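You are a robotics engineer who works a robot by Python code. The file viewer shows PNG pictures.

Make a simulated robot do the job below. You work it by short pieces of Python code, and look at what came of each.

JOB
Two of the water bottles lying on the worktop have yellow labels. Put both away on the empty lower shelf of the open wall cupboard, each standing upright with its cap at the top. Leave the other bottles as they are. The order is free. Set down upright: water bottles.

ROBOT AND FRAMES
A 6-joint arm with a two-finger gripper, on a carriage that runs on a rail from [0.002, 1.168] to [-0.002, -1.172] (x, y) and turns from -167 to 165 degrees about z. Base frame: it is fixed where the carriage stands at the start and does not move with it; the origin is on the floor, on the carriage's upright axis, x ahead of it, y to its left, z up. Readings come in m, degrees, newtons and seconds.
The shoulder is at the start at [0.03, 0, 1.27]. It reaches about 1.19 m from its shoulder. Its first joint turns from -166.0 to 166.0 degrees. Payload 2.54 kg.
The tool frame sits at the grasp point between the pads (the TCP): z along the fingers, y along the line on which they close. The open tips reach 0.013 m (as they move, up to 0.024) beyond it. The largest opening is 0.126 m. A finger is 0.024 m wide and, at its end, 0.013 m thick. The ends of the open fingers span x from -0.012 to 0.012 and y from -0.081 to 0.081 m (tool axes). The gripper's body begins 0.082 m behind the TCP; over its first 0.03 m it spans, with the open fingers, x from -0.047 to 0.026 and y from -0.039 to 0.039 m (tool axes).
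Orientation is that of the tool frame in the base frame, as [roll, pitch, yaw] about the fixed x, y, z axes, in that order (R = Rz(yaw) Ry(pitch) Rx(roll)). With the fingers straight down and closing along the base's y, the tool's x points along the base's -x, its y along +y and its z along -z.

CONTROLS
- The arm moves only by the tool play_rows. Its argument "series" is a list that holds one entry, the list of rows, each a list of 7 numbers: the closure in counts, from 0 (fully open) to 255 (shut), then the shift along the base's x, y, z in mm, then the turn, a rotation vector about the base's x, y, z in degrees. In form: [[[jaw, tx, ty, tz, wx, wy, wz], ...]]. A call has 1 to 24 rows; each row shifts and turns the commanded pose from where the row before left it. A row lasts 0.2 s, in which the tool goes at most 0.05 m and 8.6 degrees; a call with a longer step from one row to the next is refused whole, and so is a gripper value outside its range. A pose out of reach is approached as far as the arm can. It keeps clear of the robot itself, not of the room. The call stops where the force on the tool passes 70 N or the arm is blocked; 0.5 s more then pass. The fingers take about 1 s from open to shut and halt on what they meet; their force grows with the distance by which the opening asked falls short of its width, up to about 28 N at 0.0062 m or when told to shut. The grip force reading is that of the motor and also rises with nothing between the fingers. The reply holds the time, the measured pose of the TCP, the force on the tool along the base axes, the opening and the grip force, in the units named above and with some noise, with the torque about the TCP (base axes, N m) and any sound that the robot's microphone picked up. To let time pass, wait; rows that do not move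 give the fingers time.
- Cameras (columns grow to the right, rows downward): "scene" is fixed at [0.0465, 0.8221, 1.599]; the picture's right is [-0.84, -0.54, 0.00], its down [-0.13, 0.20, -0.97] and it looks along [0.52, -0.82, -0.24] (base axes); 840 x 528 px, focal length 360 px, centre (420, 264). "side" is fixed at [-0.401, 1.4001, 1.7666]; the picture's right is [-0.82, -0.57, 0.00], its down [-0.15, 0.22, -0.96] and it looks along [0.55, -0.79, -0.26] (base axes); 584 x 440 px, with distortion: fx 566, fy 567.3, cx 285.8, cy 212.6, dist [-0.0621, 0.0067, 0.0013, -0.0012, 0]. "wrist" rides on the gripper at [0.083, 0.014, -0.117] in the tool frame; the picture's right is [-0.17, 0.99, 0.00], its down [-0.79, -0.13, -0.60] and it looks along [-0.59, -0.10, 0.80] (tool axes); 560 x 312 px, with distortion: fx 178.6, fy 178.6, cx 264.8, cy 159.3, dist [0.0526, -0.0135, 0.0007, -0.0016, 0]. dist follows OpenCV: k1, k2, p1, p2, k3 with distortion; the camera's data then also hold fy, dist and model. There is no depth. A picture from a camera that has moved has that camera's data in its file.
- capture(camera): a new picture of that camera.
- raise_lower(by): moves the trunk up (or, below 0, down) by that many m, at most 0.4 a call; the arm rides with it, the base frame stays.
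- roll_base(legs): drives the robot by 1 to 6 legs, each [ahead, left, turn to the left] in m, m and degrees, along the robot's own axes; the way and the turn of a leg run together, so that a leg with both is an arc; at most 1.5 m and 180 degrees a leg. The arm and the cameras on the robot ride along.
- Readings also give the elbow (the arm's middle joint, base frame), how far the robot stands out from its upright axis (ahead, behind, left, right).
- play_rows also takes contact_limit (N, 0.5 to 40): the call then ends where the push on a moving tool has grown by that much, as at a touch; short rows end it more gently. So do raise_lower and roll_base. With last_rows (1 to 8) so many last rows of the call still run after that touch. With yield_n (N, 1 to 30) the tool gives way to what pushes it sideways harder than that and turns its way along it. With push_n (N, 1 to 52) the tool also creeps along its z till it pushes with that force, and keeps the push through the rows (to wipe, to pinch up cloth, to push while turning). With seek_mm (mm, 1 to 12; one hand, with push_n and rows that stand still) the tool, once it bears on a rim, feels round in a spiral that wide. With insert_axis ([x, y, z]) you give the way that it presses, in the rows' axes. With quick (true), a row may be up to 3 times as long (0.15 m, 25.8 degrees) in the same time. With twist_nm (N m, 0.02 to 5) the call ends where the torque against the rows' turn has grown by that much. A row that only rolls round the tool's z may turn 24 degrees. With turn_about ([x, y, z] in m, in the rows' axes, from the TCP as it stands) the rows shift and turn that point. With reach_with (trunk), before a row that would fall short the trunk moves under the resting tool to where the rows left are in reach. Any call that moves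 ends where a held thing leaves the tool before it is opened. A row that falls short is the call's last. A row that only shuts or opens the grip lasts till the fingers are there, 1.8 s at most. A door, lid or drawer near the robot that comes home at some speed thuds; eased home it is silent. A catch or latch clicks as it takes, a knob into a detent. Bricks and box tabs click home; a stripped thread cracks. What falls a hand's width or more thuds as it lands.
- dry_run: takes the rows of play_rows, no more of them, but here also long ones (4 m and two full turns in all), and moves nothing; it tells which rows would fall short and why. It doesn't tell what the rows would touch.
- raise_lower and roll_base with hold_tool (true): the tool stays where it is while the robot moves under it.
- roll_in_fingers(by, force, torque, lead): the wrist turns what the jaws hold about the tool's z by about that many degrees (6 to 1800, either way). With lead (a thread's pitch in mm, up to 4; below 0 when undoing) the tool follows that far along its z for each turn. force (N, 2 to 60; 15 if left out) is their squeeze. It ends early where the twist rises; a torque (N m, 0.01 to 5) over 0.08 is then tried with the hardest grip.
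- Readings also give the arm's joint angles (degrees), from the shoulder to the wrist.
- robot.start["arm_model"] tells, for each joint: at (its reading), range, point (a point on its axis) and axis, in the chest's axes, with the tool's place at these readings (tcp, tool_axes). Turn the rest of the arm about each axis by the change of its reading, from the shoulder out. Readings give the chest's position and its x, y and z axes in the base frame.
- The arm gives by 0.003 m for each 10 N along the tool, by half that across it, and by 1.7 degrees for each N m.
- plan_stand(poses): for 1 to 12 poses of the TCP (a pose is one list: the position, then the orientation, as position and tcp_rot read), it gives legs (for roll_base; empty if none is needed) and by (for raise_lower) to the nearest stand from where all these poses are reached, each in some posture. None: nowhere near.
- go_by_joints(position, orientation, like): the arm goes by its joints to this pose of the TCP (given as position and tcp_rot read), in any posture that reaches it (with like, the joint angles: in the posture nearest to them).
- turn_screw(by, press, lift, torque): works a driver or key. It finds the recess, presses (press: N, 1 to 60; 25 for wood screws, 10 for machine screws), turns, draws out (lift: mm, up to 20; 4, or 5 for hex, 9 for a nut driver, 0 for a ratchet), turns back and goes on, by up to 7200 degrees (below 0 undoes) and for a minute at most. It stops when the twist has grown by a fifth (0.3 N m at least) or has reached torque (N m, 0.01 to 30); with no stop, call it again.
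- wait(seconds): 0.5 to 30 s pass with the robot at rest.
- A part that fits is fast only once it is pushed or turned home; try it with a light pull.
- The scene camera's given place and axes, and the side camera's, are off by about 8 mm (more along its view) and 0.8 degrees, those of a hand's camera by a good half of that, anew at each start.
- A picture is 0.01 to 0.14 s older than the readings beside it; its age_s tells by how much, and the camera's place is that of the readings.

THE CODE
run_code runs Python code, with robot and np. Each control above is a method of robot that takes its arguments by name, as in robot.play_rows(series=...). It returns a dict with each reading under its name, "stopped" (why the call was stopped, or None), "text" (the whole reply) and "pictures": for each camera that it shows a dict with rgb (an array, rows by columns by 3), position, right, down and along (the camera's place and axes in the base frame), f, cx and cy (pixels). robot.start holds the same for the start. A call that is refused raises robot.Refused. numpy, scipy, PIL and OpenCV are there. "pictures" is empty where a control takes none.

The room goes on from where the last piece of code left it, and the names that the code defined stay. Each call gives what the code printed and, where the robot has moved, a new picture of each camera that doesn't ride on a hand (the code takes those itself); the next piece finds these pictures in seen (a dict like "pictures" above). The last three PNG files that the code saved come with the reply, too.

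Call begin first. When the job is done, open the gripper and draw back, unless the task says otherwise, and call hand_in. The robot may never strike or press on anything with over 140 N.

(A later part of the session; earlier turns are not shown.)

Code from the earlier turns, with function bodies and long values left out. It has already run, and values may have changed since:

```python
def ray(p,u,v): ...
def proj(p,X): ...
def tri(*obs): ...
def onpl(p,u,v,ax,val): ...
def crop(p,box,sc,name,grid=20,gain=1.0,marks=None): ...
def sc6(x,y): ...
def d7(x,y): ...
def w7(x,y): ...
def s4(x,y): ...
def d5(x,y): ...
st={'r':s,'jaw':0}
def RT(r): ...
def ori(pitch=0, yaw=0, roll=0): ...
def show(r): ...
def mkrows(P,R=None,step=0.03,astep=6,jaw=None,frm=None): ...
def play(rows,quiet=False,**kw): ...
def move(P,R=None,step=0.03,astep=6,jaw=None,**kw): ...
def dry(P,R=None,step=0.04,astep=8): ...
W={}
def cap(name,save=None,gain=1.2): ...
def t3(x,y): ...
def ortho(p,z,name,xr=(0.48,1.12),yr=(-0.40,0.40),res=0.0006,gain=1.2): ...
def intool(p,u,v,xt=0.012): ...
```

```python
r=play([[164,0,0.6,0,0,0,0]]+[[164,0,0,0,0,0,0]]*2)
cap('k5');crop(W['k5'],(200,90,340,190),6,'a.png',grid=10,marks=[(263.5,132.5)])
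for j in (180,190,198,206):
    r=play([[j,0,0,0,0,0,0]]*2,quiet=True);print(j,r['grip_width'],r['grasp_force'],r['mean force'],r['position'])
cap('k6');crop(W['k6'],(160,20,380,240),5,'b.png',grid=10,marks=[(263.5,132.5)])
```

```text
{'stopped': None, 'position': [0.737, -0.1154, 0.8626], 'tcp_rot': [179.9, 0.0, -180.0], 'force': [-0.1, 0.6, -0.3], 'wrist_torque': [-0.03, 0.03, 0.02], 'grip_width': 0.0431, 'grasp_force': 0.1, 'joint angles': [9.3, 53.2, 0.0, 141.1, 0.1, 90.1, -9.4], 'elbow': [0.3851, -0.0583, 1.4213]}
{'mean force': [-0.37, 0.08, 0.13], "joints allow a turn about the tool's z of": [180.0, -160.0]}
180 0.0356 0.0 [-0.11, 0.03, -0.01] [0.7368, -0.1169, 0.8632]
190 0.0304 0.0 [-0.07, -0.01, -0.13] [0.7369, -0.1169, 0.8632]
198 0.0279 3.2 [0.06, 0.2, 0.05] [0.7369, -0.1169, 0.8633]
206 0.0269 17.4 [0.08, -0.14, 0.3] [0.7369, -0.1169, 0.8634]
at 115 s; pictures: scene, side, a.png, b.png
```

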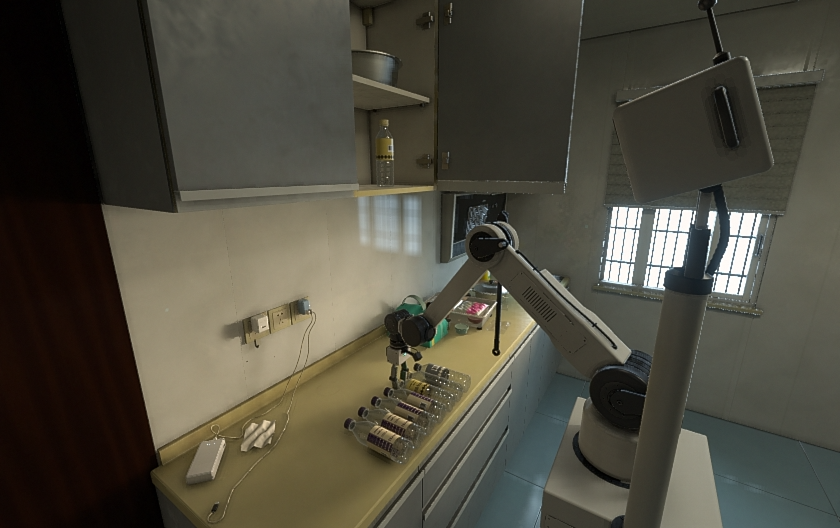

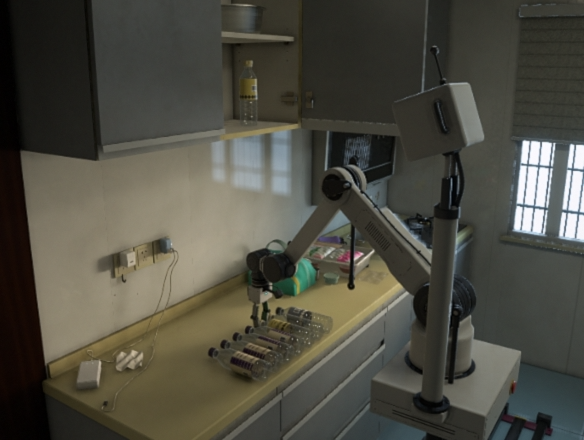

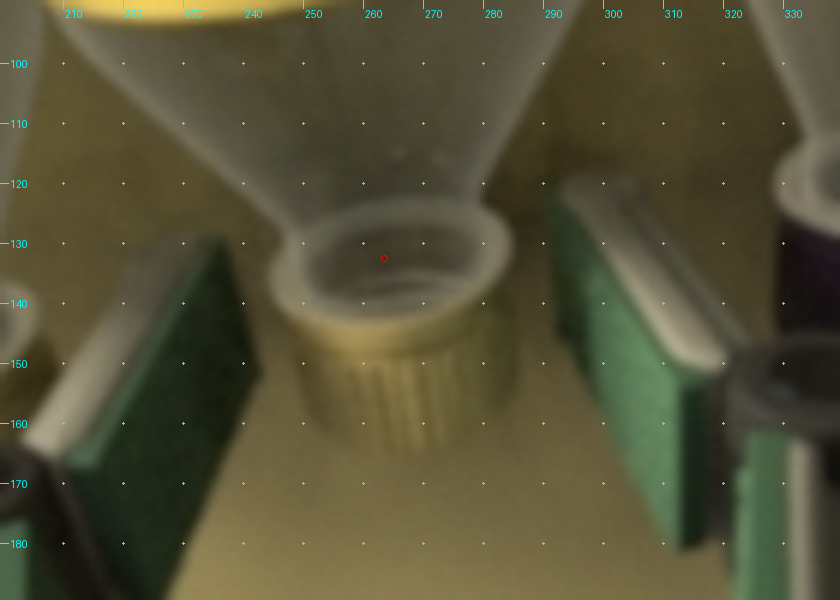

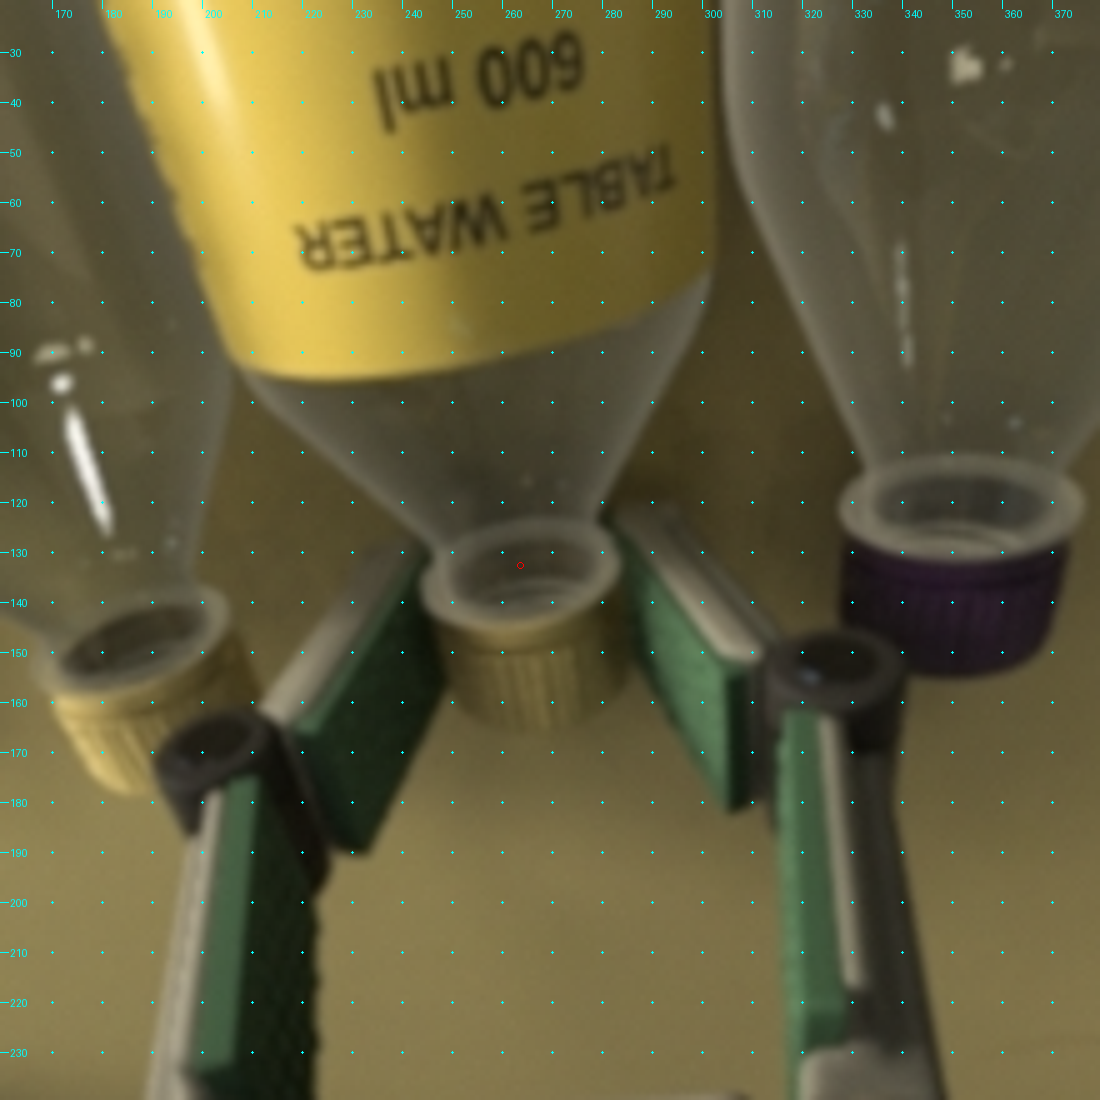

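```python
r=play([[208,0,0,2.5,0,0,0]]*10,contact_limit=6)
cap('k7','a.png')
S=robot.capture(camera='scene')['pictures']['scene']
crop(S,(330,330,490,480),7,'b.png',grid=0,gain=1.2)
```

```text
{'stopped': None, 'position': [0.7375, -0.1147, 0.8878], 'tcp_rot': [-179.6, 0.3, 180.0], 'force': [0.0, 0.0, 0.8], 'wrist_torque': [-0.03, -0.01, 0.0], 'grip_width': 0.0269, 'grasp_force': 17.1, 'joint angles': [9.1, 50.7, 0.0, 139.1, -0.3, 89.7, -9.2], 'elbow': [0.3731, -0.0573, 1.4364]}
{"joints allow a turn about the tool's z of": [180.0, -160.0]}
at 118 s; pictures: scene, side, a.png, b.png
```

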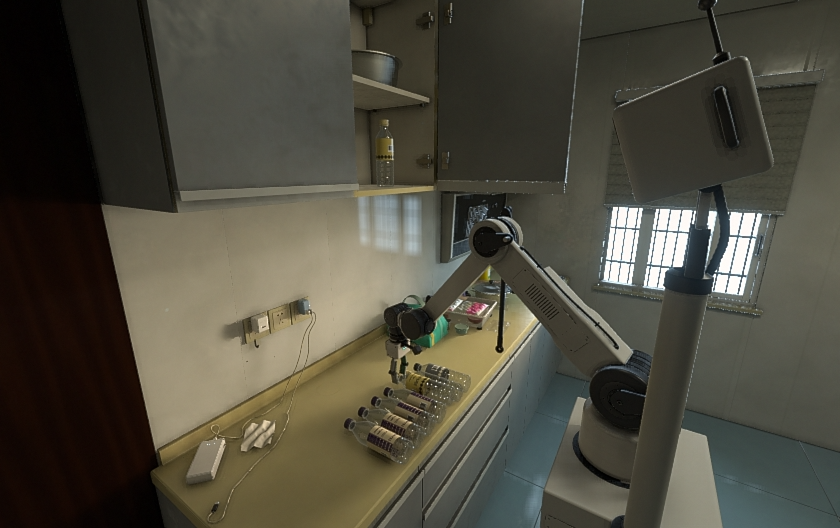

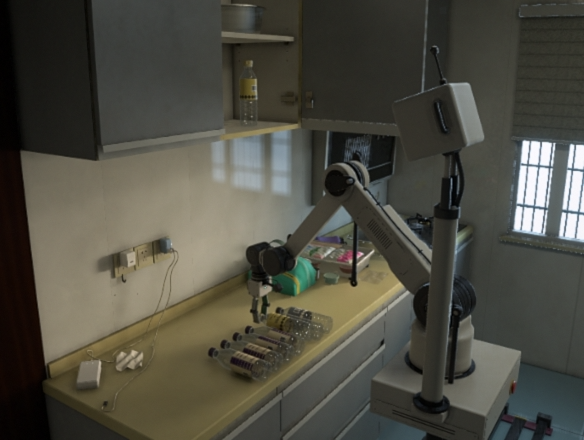

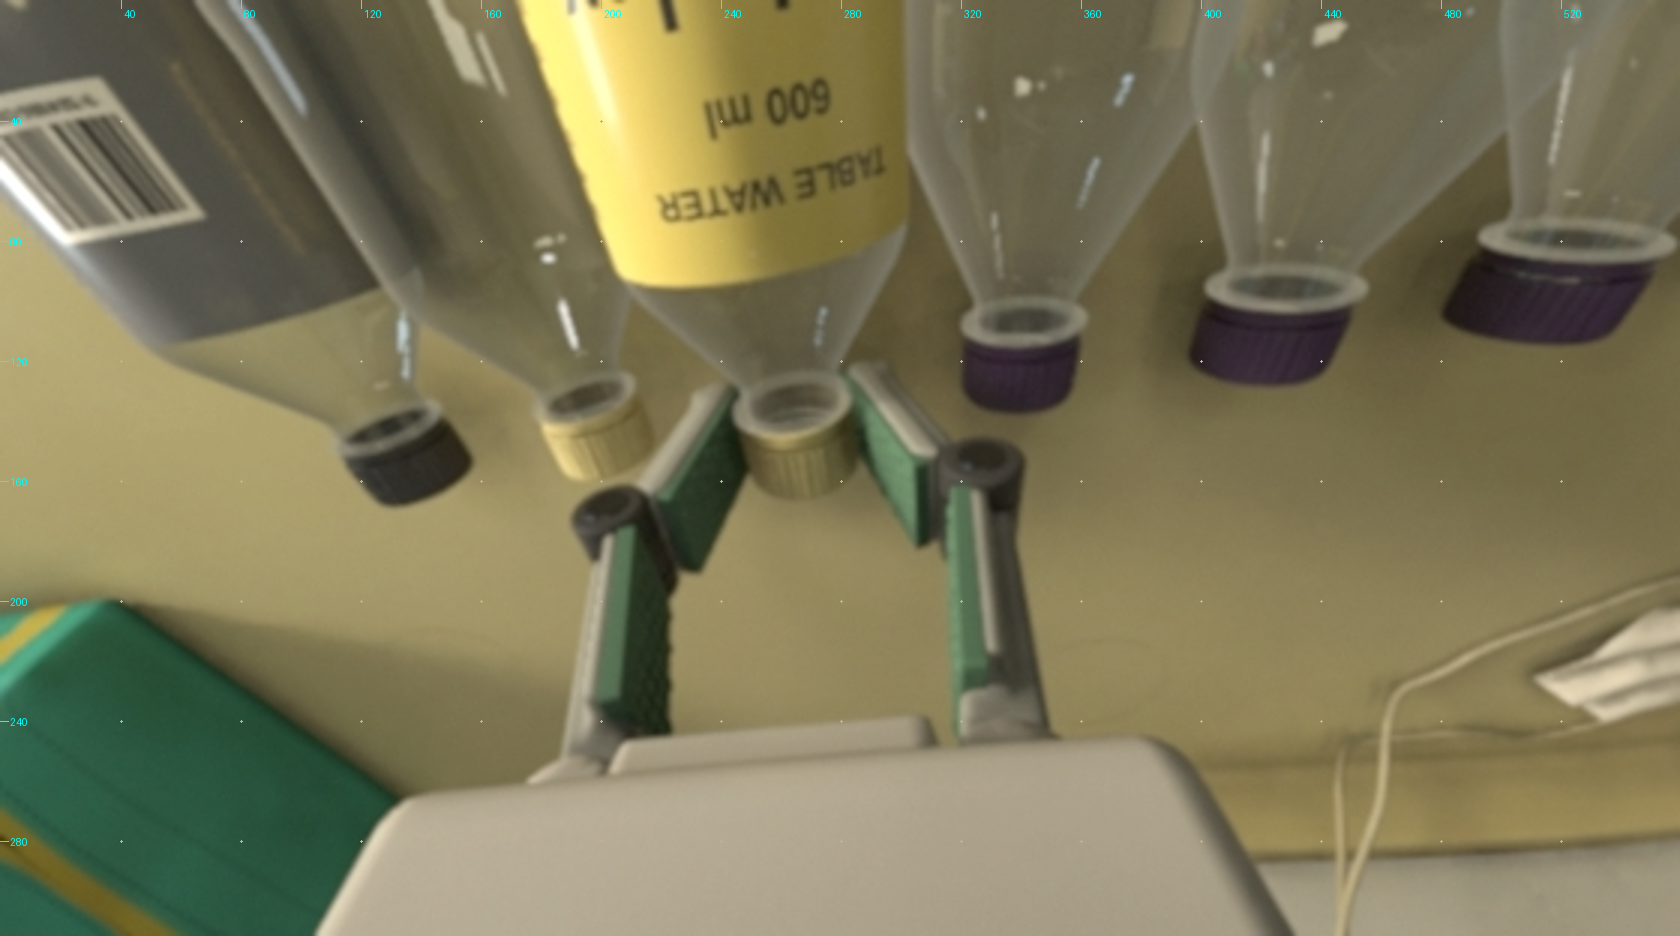

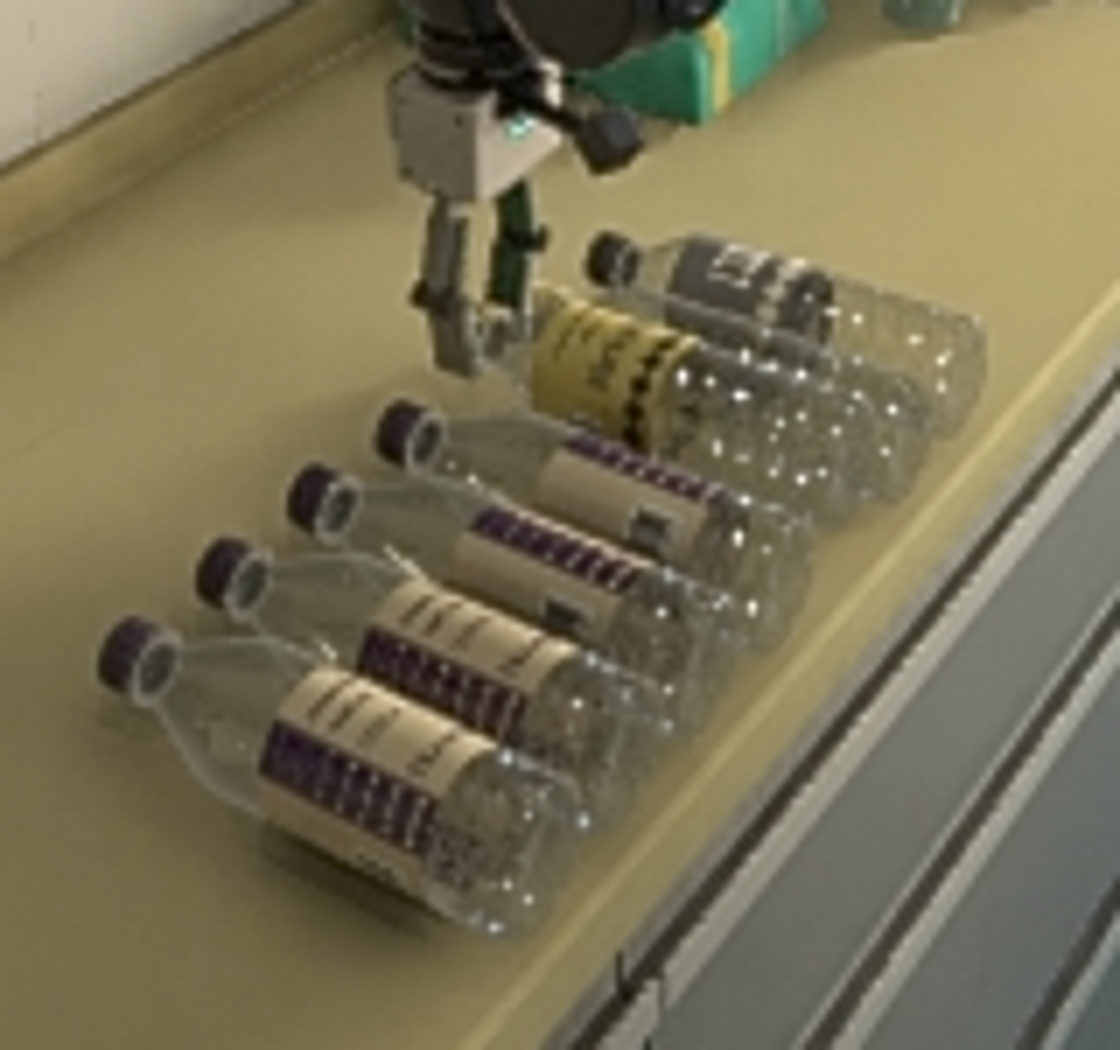

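```python
r=play([[208,0,0,5,0,0,0]]*15,contact_limit=6)
move([0.815,0.265,0.962],step=0.015)
cap('k8','a.png')
move([0.815,0.265,0.875],step=0.008)
S=robot.capture(camera='scene')['pictures']['scene']
crop(S,(260,350,440,510),6,'b.png',grid=0,gain=1.2)
```

```text
{'stopped': None, 'position': [0.7381, -0.1152, 0.9617], 'tcp_rot': [-179.6, 0.2, -180.0], 'force': [-0.3, -1.0, 0.4], 'wrist_torque': [-0.01, -0.01, -0.01], 'grip_width': 0.0269, 'grasp_force': 17.5, 'joint angles': [9.2, 43.9, 0.0, 132.1, -0.3, 89.7, -9.2], 'elbow': [0.3356, -0.0512, 1.4738]}
{"joints allow a turn about the tool's z of": [180.0, -160.0]}
{'stopped': None, 'position': [0.8155, 0.2655, 0.9619], 'tcp_rot': [-179.9, 0.0, 179.9], 'force': [-0.2, 0.0, 0.2], 'wrist_torque': [-0.02, 0.01, 0.01], 'grip_width': 0.0269, 'grasp_force': 17.3, 'joint angles': [-18.6, 56.0, 0.0, 119.6, 0.0, 90.0, 18.6], 'elbow': [0.3796, 0.1202, 1.4037]}
{"joints allow a turn about the tool's z of": [150.0, -190.0]}
{'stopped': None, 'position': [0.8153, 0.2643, 0.8754], 'tcp_rot': [-180.0, 0.0, 179.9], 'force': [0.5, -0.1, -0.5], 'wrist_torque': [-0.02, -0.05, -0.01], 'grip_width': 0.0269, 'grasp_force': 17.4, 'joint angles': [-18.6, 62.7, 0.0, 126.6, 0.0, 90.0, 18.6], 'elbow': [0.4031, 0.128, 1.3565]}
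{"joints allow a turn about the tool's z of": [150.0, -190.0]}
at 130 s; pictures: scene, side, a.png, b.png
```

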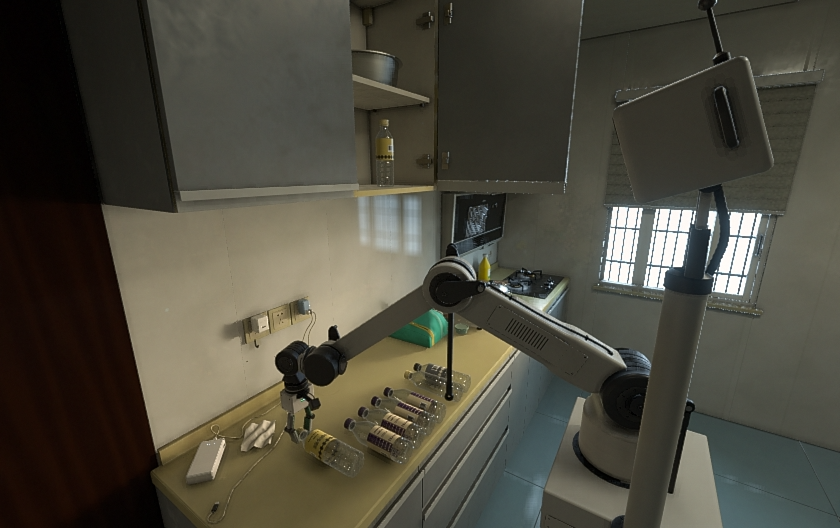

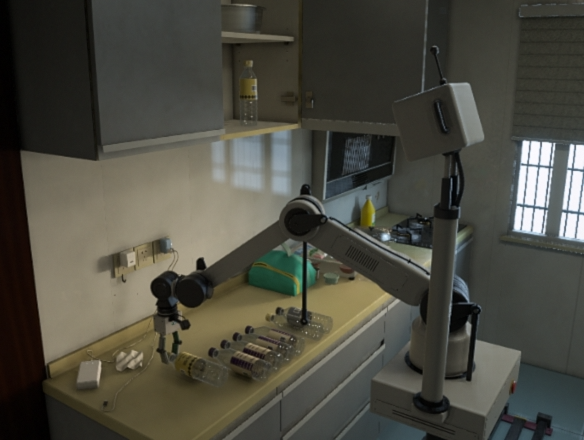

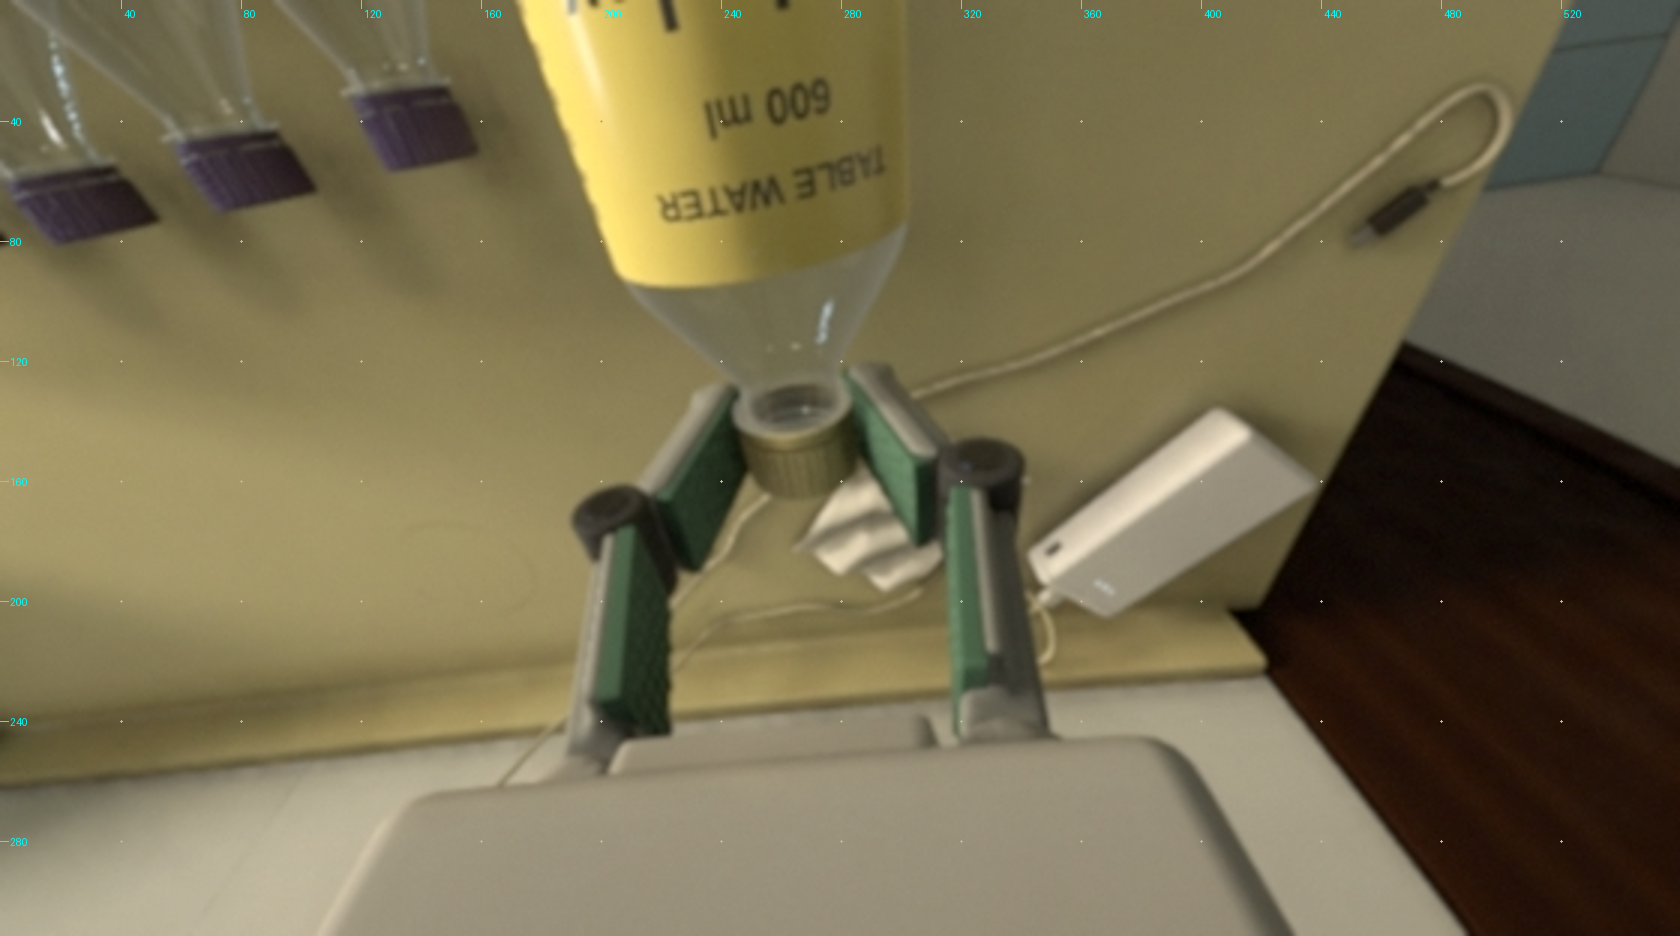

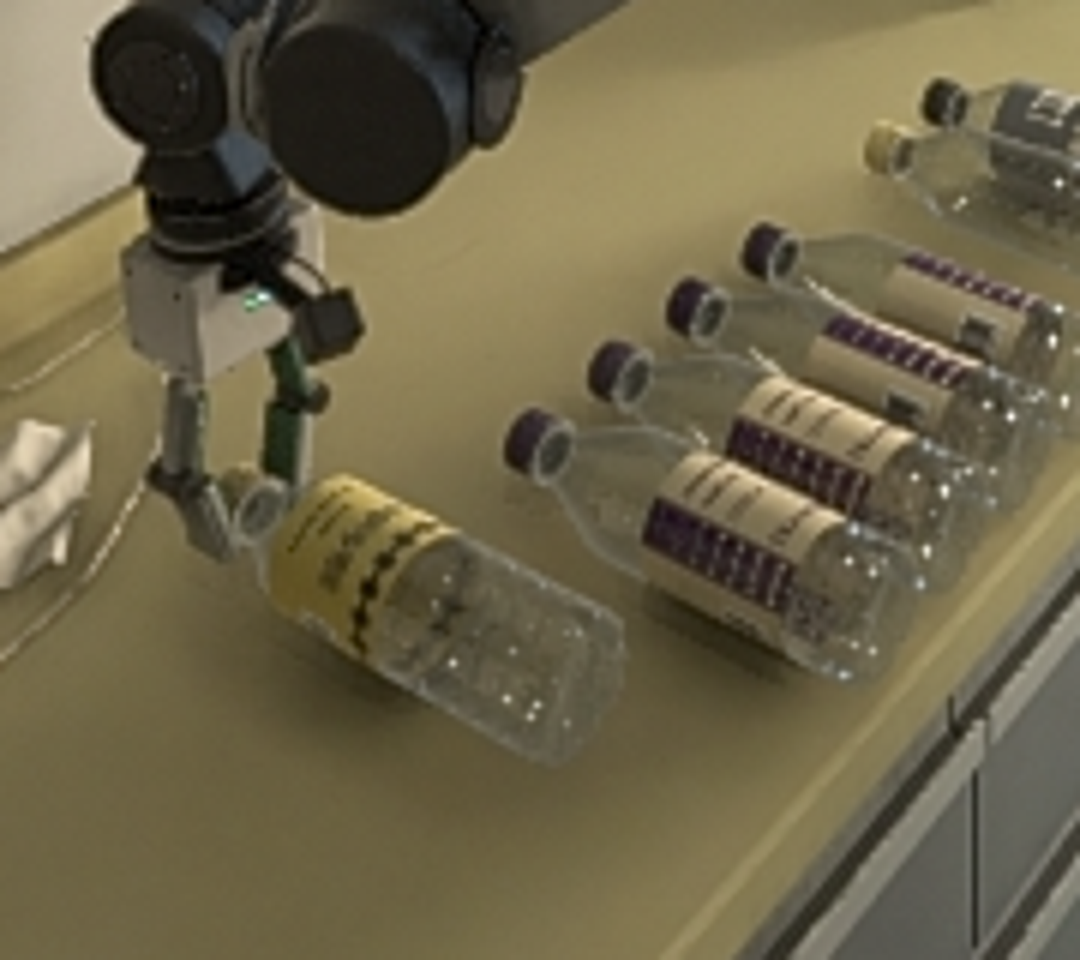

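```python
r=play([[208,0,0,-1,0,0,0]]*15,contact_limit=2.0)
r=play([[208,0,0,0,0,0,0]]*5)
cap('k9');crop(W['k9'],(160,20,380,240),4,'b.png',grid=10,marks=[(263.5,132.5)])
```

```text
{'stopped': "stopped in row 15: the force on the tool changed by as much as was asked; the commanded pose now lies on the row's line, as far along as the tool got", 'position': [0.8154, 0.2645, 0.8623], 'tcp_rot': [-180.0, -0.1, 179.9], 'force': [-0.3, 0.7, 0.4], 'wrist_torque': [-0.01, -0.01, 0.0], 'grip_width': 0.0269, 'grasp_force': 17.2, 'joint angles': [-18.6, 63.8, 0.0, 127.4, 0.0, 90.1, 18.6], 'elbow': [0.4113, 0.1274, 1.3517]}
{"joints allow a turn about the tool's z of": [150.0, -190.0], 'stopped in row 15': "the force on the tool changed by as much as was asked; the commanded pose now lies on the row's line, as far along as the tool got"}
{'stopped': None, 'position': [0.8153, 0.2646, 0.8623], 'tcp_rot': [-180.0, 0.0, 179.9], 'force': [0.3, -0.3, 1.0], 'wrist_torque': [0.01, 0.01, 0.01], 'grip_width': 0.0269, 'grasp_force': 17.6, 'joint angles': [-18.6, 63.8, 0.0, 127.4, 0.0, 90.1, 18.6], 'elbow': [0.4113, 0.1274, 1.3517]}
{'mean force': [-0.17, -0.02, 0.19], "joints allow a turn about the tool's z of": [150.0, -190.0]}
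at 135 s; pictures: scene, side, b.png
```

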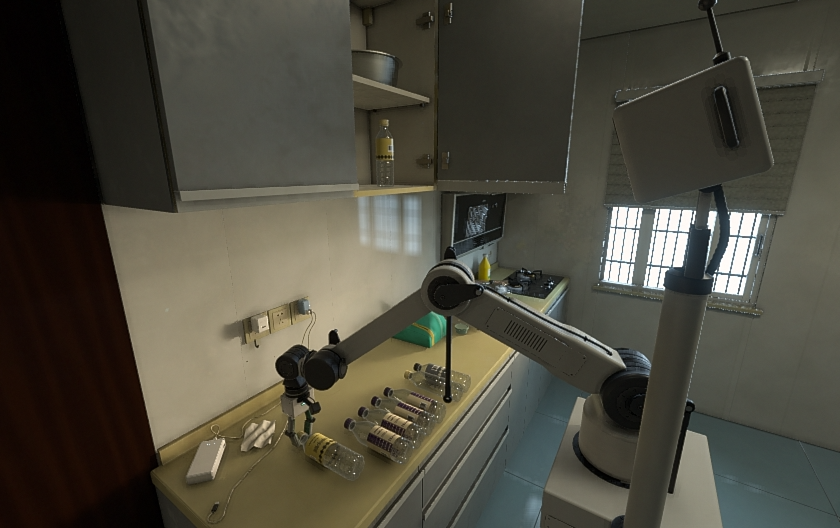

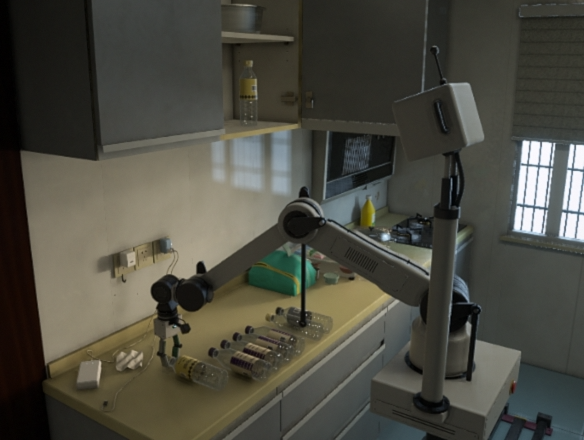

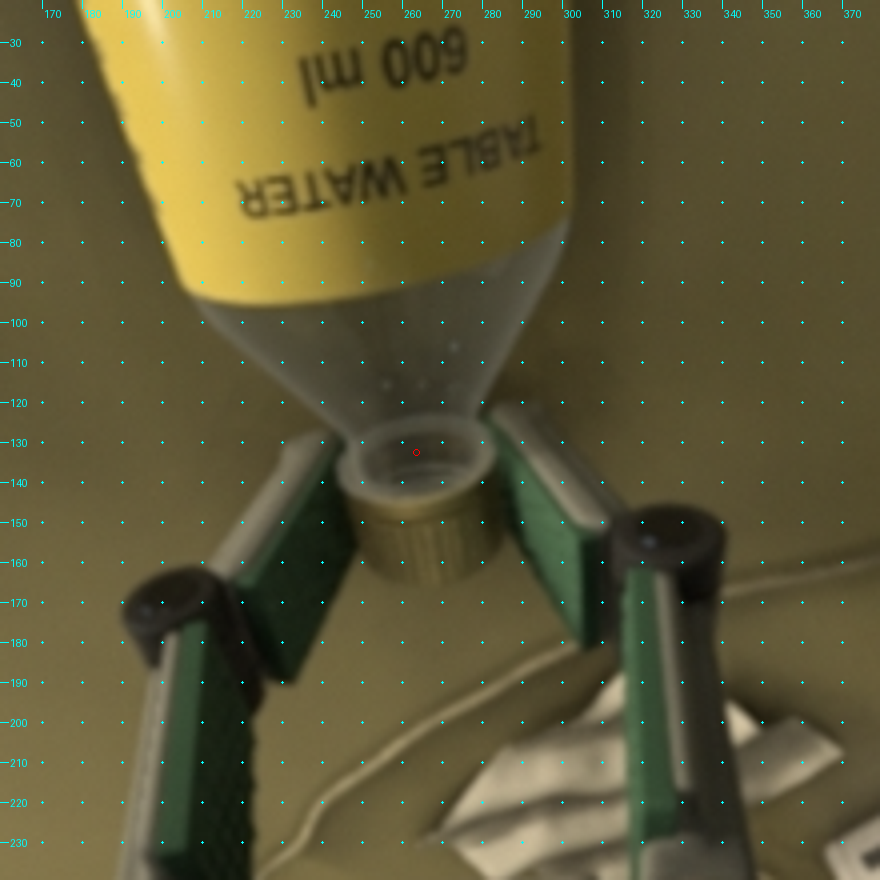

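```python
for j in (199,190,175,160):
    r=play([[j,0,0,0,0,0,0]]*3,quiet=True);print(j,r['grip_width'],r['grasp_force'],r['mean force'],r['position'])
move([0.8153,0.2646,0.93],step=0.015)
move([0.715,0.2646,0.97],ori(-15),jaw=70)
cap('m1','b.png');ortho(W['m1'],0.855,'c.png',xr=(0.52,0.92),yr=(0.03,0.43),res=0.0004)
```

```text
199 0.0278 4.6 [0.0, 0.07, 0.18] [0.8153, 0.2646, 0.8623]
190 0.0305 0.0 [0.18, -0.22, -0.17] [0.8153, 0.2646, 0.8624]
175 0.0384 0.2 [-0.04, 0.19, -0.27] [0.8153, 0.2646, 0.8624]
160 0.0458 0.0 [-0.07, 0.12, 0.18] [0.8153, 0.2646, 0.8624]
{'stopped': None, 'position': [0.8156, 0.2649, 0.9307], 'tcp_rot': [-179.9, 0.0, 179.9], 'force': [0.1, -0.1, -0.2], 'wrist_torque': [-0.02, 0.01, 0.0], 'grip_width': 0.0458, 'grasp_force': 0.0, 'joint angles': [-18.6, 58.3, 0.0, 122.4, 0.0, 90.1, 18.6], 'elbow': [0.3913, 0.1178, 1.3866]}
{"joints allow a turn about the tool's z of": [150.0, -190.0]}
{'stopped': None, 'position': [0.715, 0.2648, 0.9683], 'tcp_rot': [180.0, -14.8, -180.0], 'force': [0.4, -0.3, 0.3], 'wrist_torque': [0.01, -0.01, -0.02], 'grip_width': 0.0896, 'grasp_force': 0.1, 'joint angles': [-19.6, 51.6, 0.0, 124.4, 5.1, 104.1, 20.2], 'elbow': [0.3614, 0.1182, 1.4295]}
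{"joints allow a turn about the tool's z of": [150.0, -190.0]}
at 141 s; pictures: scene, side, b.png, c.png
```

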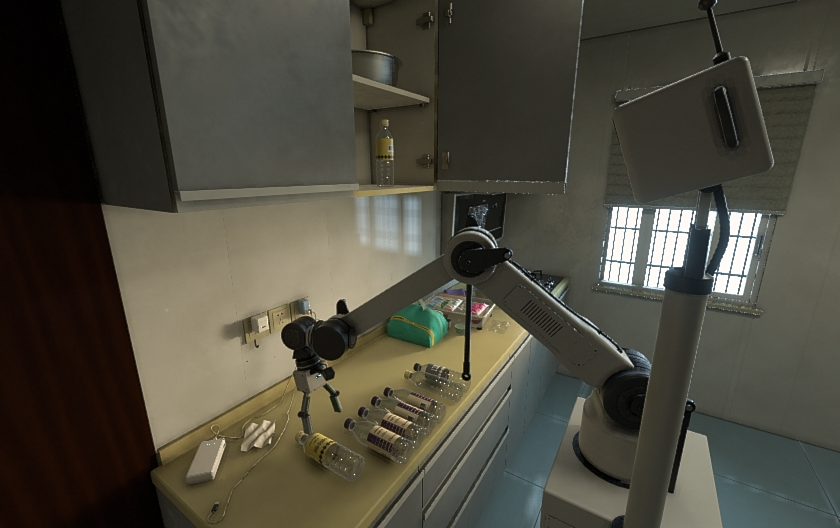

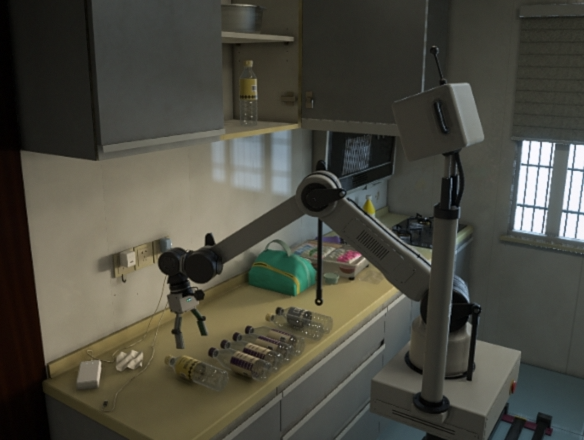

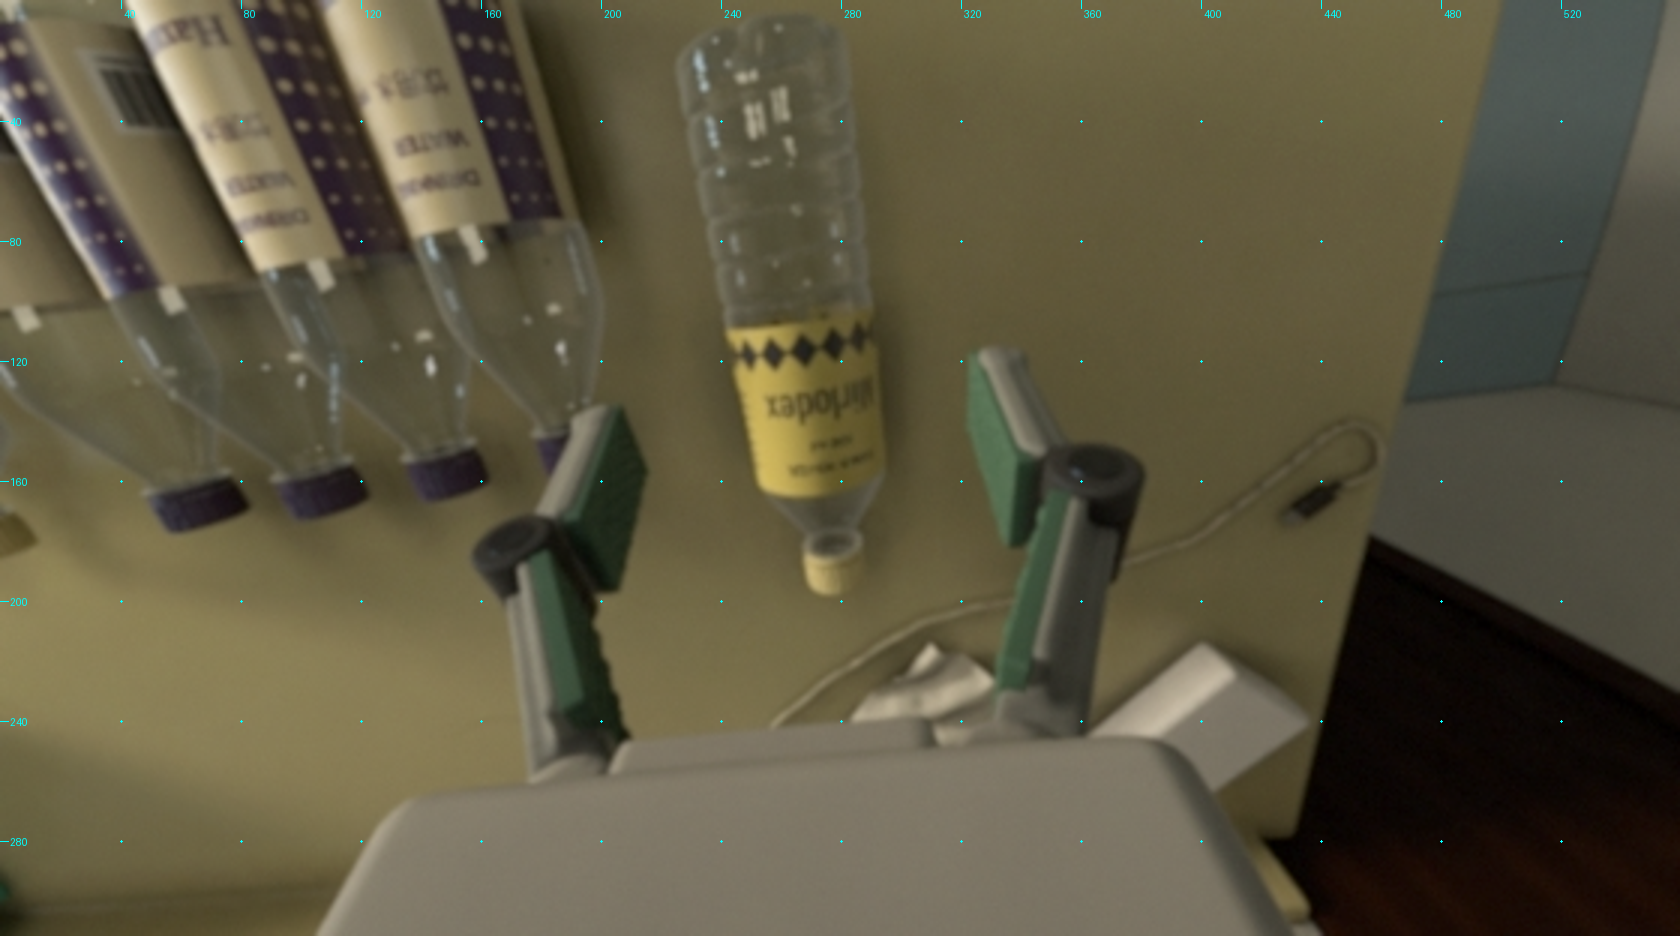

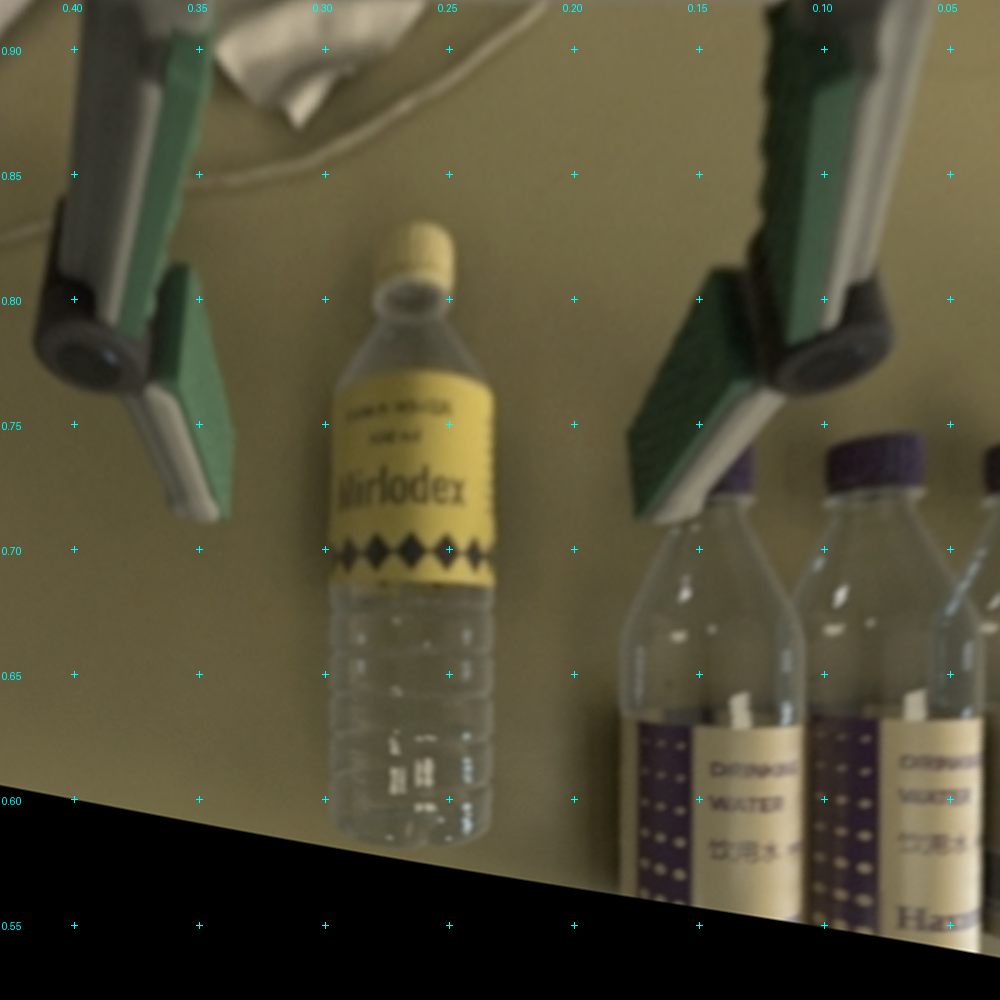

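```python
move([0.720,0.2648,0.915],ori(-15),jaw=80,step=0.015)
move([0.7135,0.2648,0.856],ori(-15),step=0.005,contact_limit=4)
cap('m2','a.png')
for j in (110,120,128,134,138):
    r=play([[j,0,0,0,0,0,0]]*2,quiet=True);print(j,r['grip_width'],r['grasp_force'],r['mean force'],r['position'])
G2=dict(P=np.array(r['position']),R=RT(r));cap('m3')
play([[st['jaw'],0,0,5,0,0,0]]*6)
cap('m4','b.png')
```

```text
{'stopped': None, 'position': [0.7205, 0.2638, 0.9175], 'tcp_rot': [180.0, -14.9, -180.0], 'force': [-0.2, -0.2, -0.5], 'wrist_torque': [-0.04, 0.02, 0.03], 'grip_width': 0.0847, 'grasp_force': 0.1, 'joint angles': [-19.4, 56.3, 0.0, 128.2, 5.1, 104.1, 20.0], 'elbow': [0.3806, 0.1245, 1.3988]}
{"joints allow a turn about the tool's z of": [150.0, -190.0]}
{'stopped': None, 'position': [0.7138, 0.2649, 0.8557], 'tcp_rot': [180.0, -14.9, -180.0], 'force': [-0.6, 0.3, 0.2], 'wrist_torque': [0.0, -0.02, -0.01], 'grip_width': 0.0847, 'grasp_force': 0.1, 'joint angles': [-19.6, 61.2, 0.0, 133.6, 5.1, 104.1, 20.2], 'elbow': [0.3994, 0.1314, 1.3674]}
{"joints allow a turn about the tool's z of": [150.0, -190.0]}
110 0.0708 0.1 [0.02, 0.04, -0.41] [0.7137, 0.2649, 0.8555]
120 0.0655 0.1 [-0.29, -0.1, -0.13] [0.7137, 0.2649, 0.8556]
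128 0.062 0.0 [0.04, 0.04, 0.55] [0.7137, 0.2649, 0.8556]
134 0.0591 1.5 [-0.1, -0.01, 0.04] [0.7138, 0.2649, 0.8555]
138 0.0576 6.4 [0.11, -0.02, 0.24] [0.7138, 0.2649, 0.8556]
{'stopped': None, 'position': [0.7148, 0.2652, 0.885], 'tcp_rot': [-179.7, -15.4, 179.9], 'force': [-0.2, 0.0, -0.7], 'wrist_torque': [-0.01, -0.03, 0.04], 'grip_width': 0.0576, 'grasp_force': 7.1, 'joint angles': [-19.6, 58.8, 0.0, 131.3, 5.0, 104.6, 20.3], 'elbow': [0.3907, 0.1261, 1.3821]}
{"joints allow a turn about the tool's z of": [150.0, -190.0]}
at 152 s; pictures: scene, side, a.png, b.png
```

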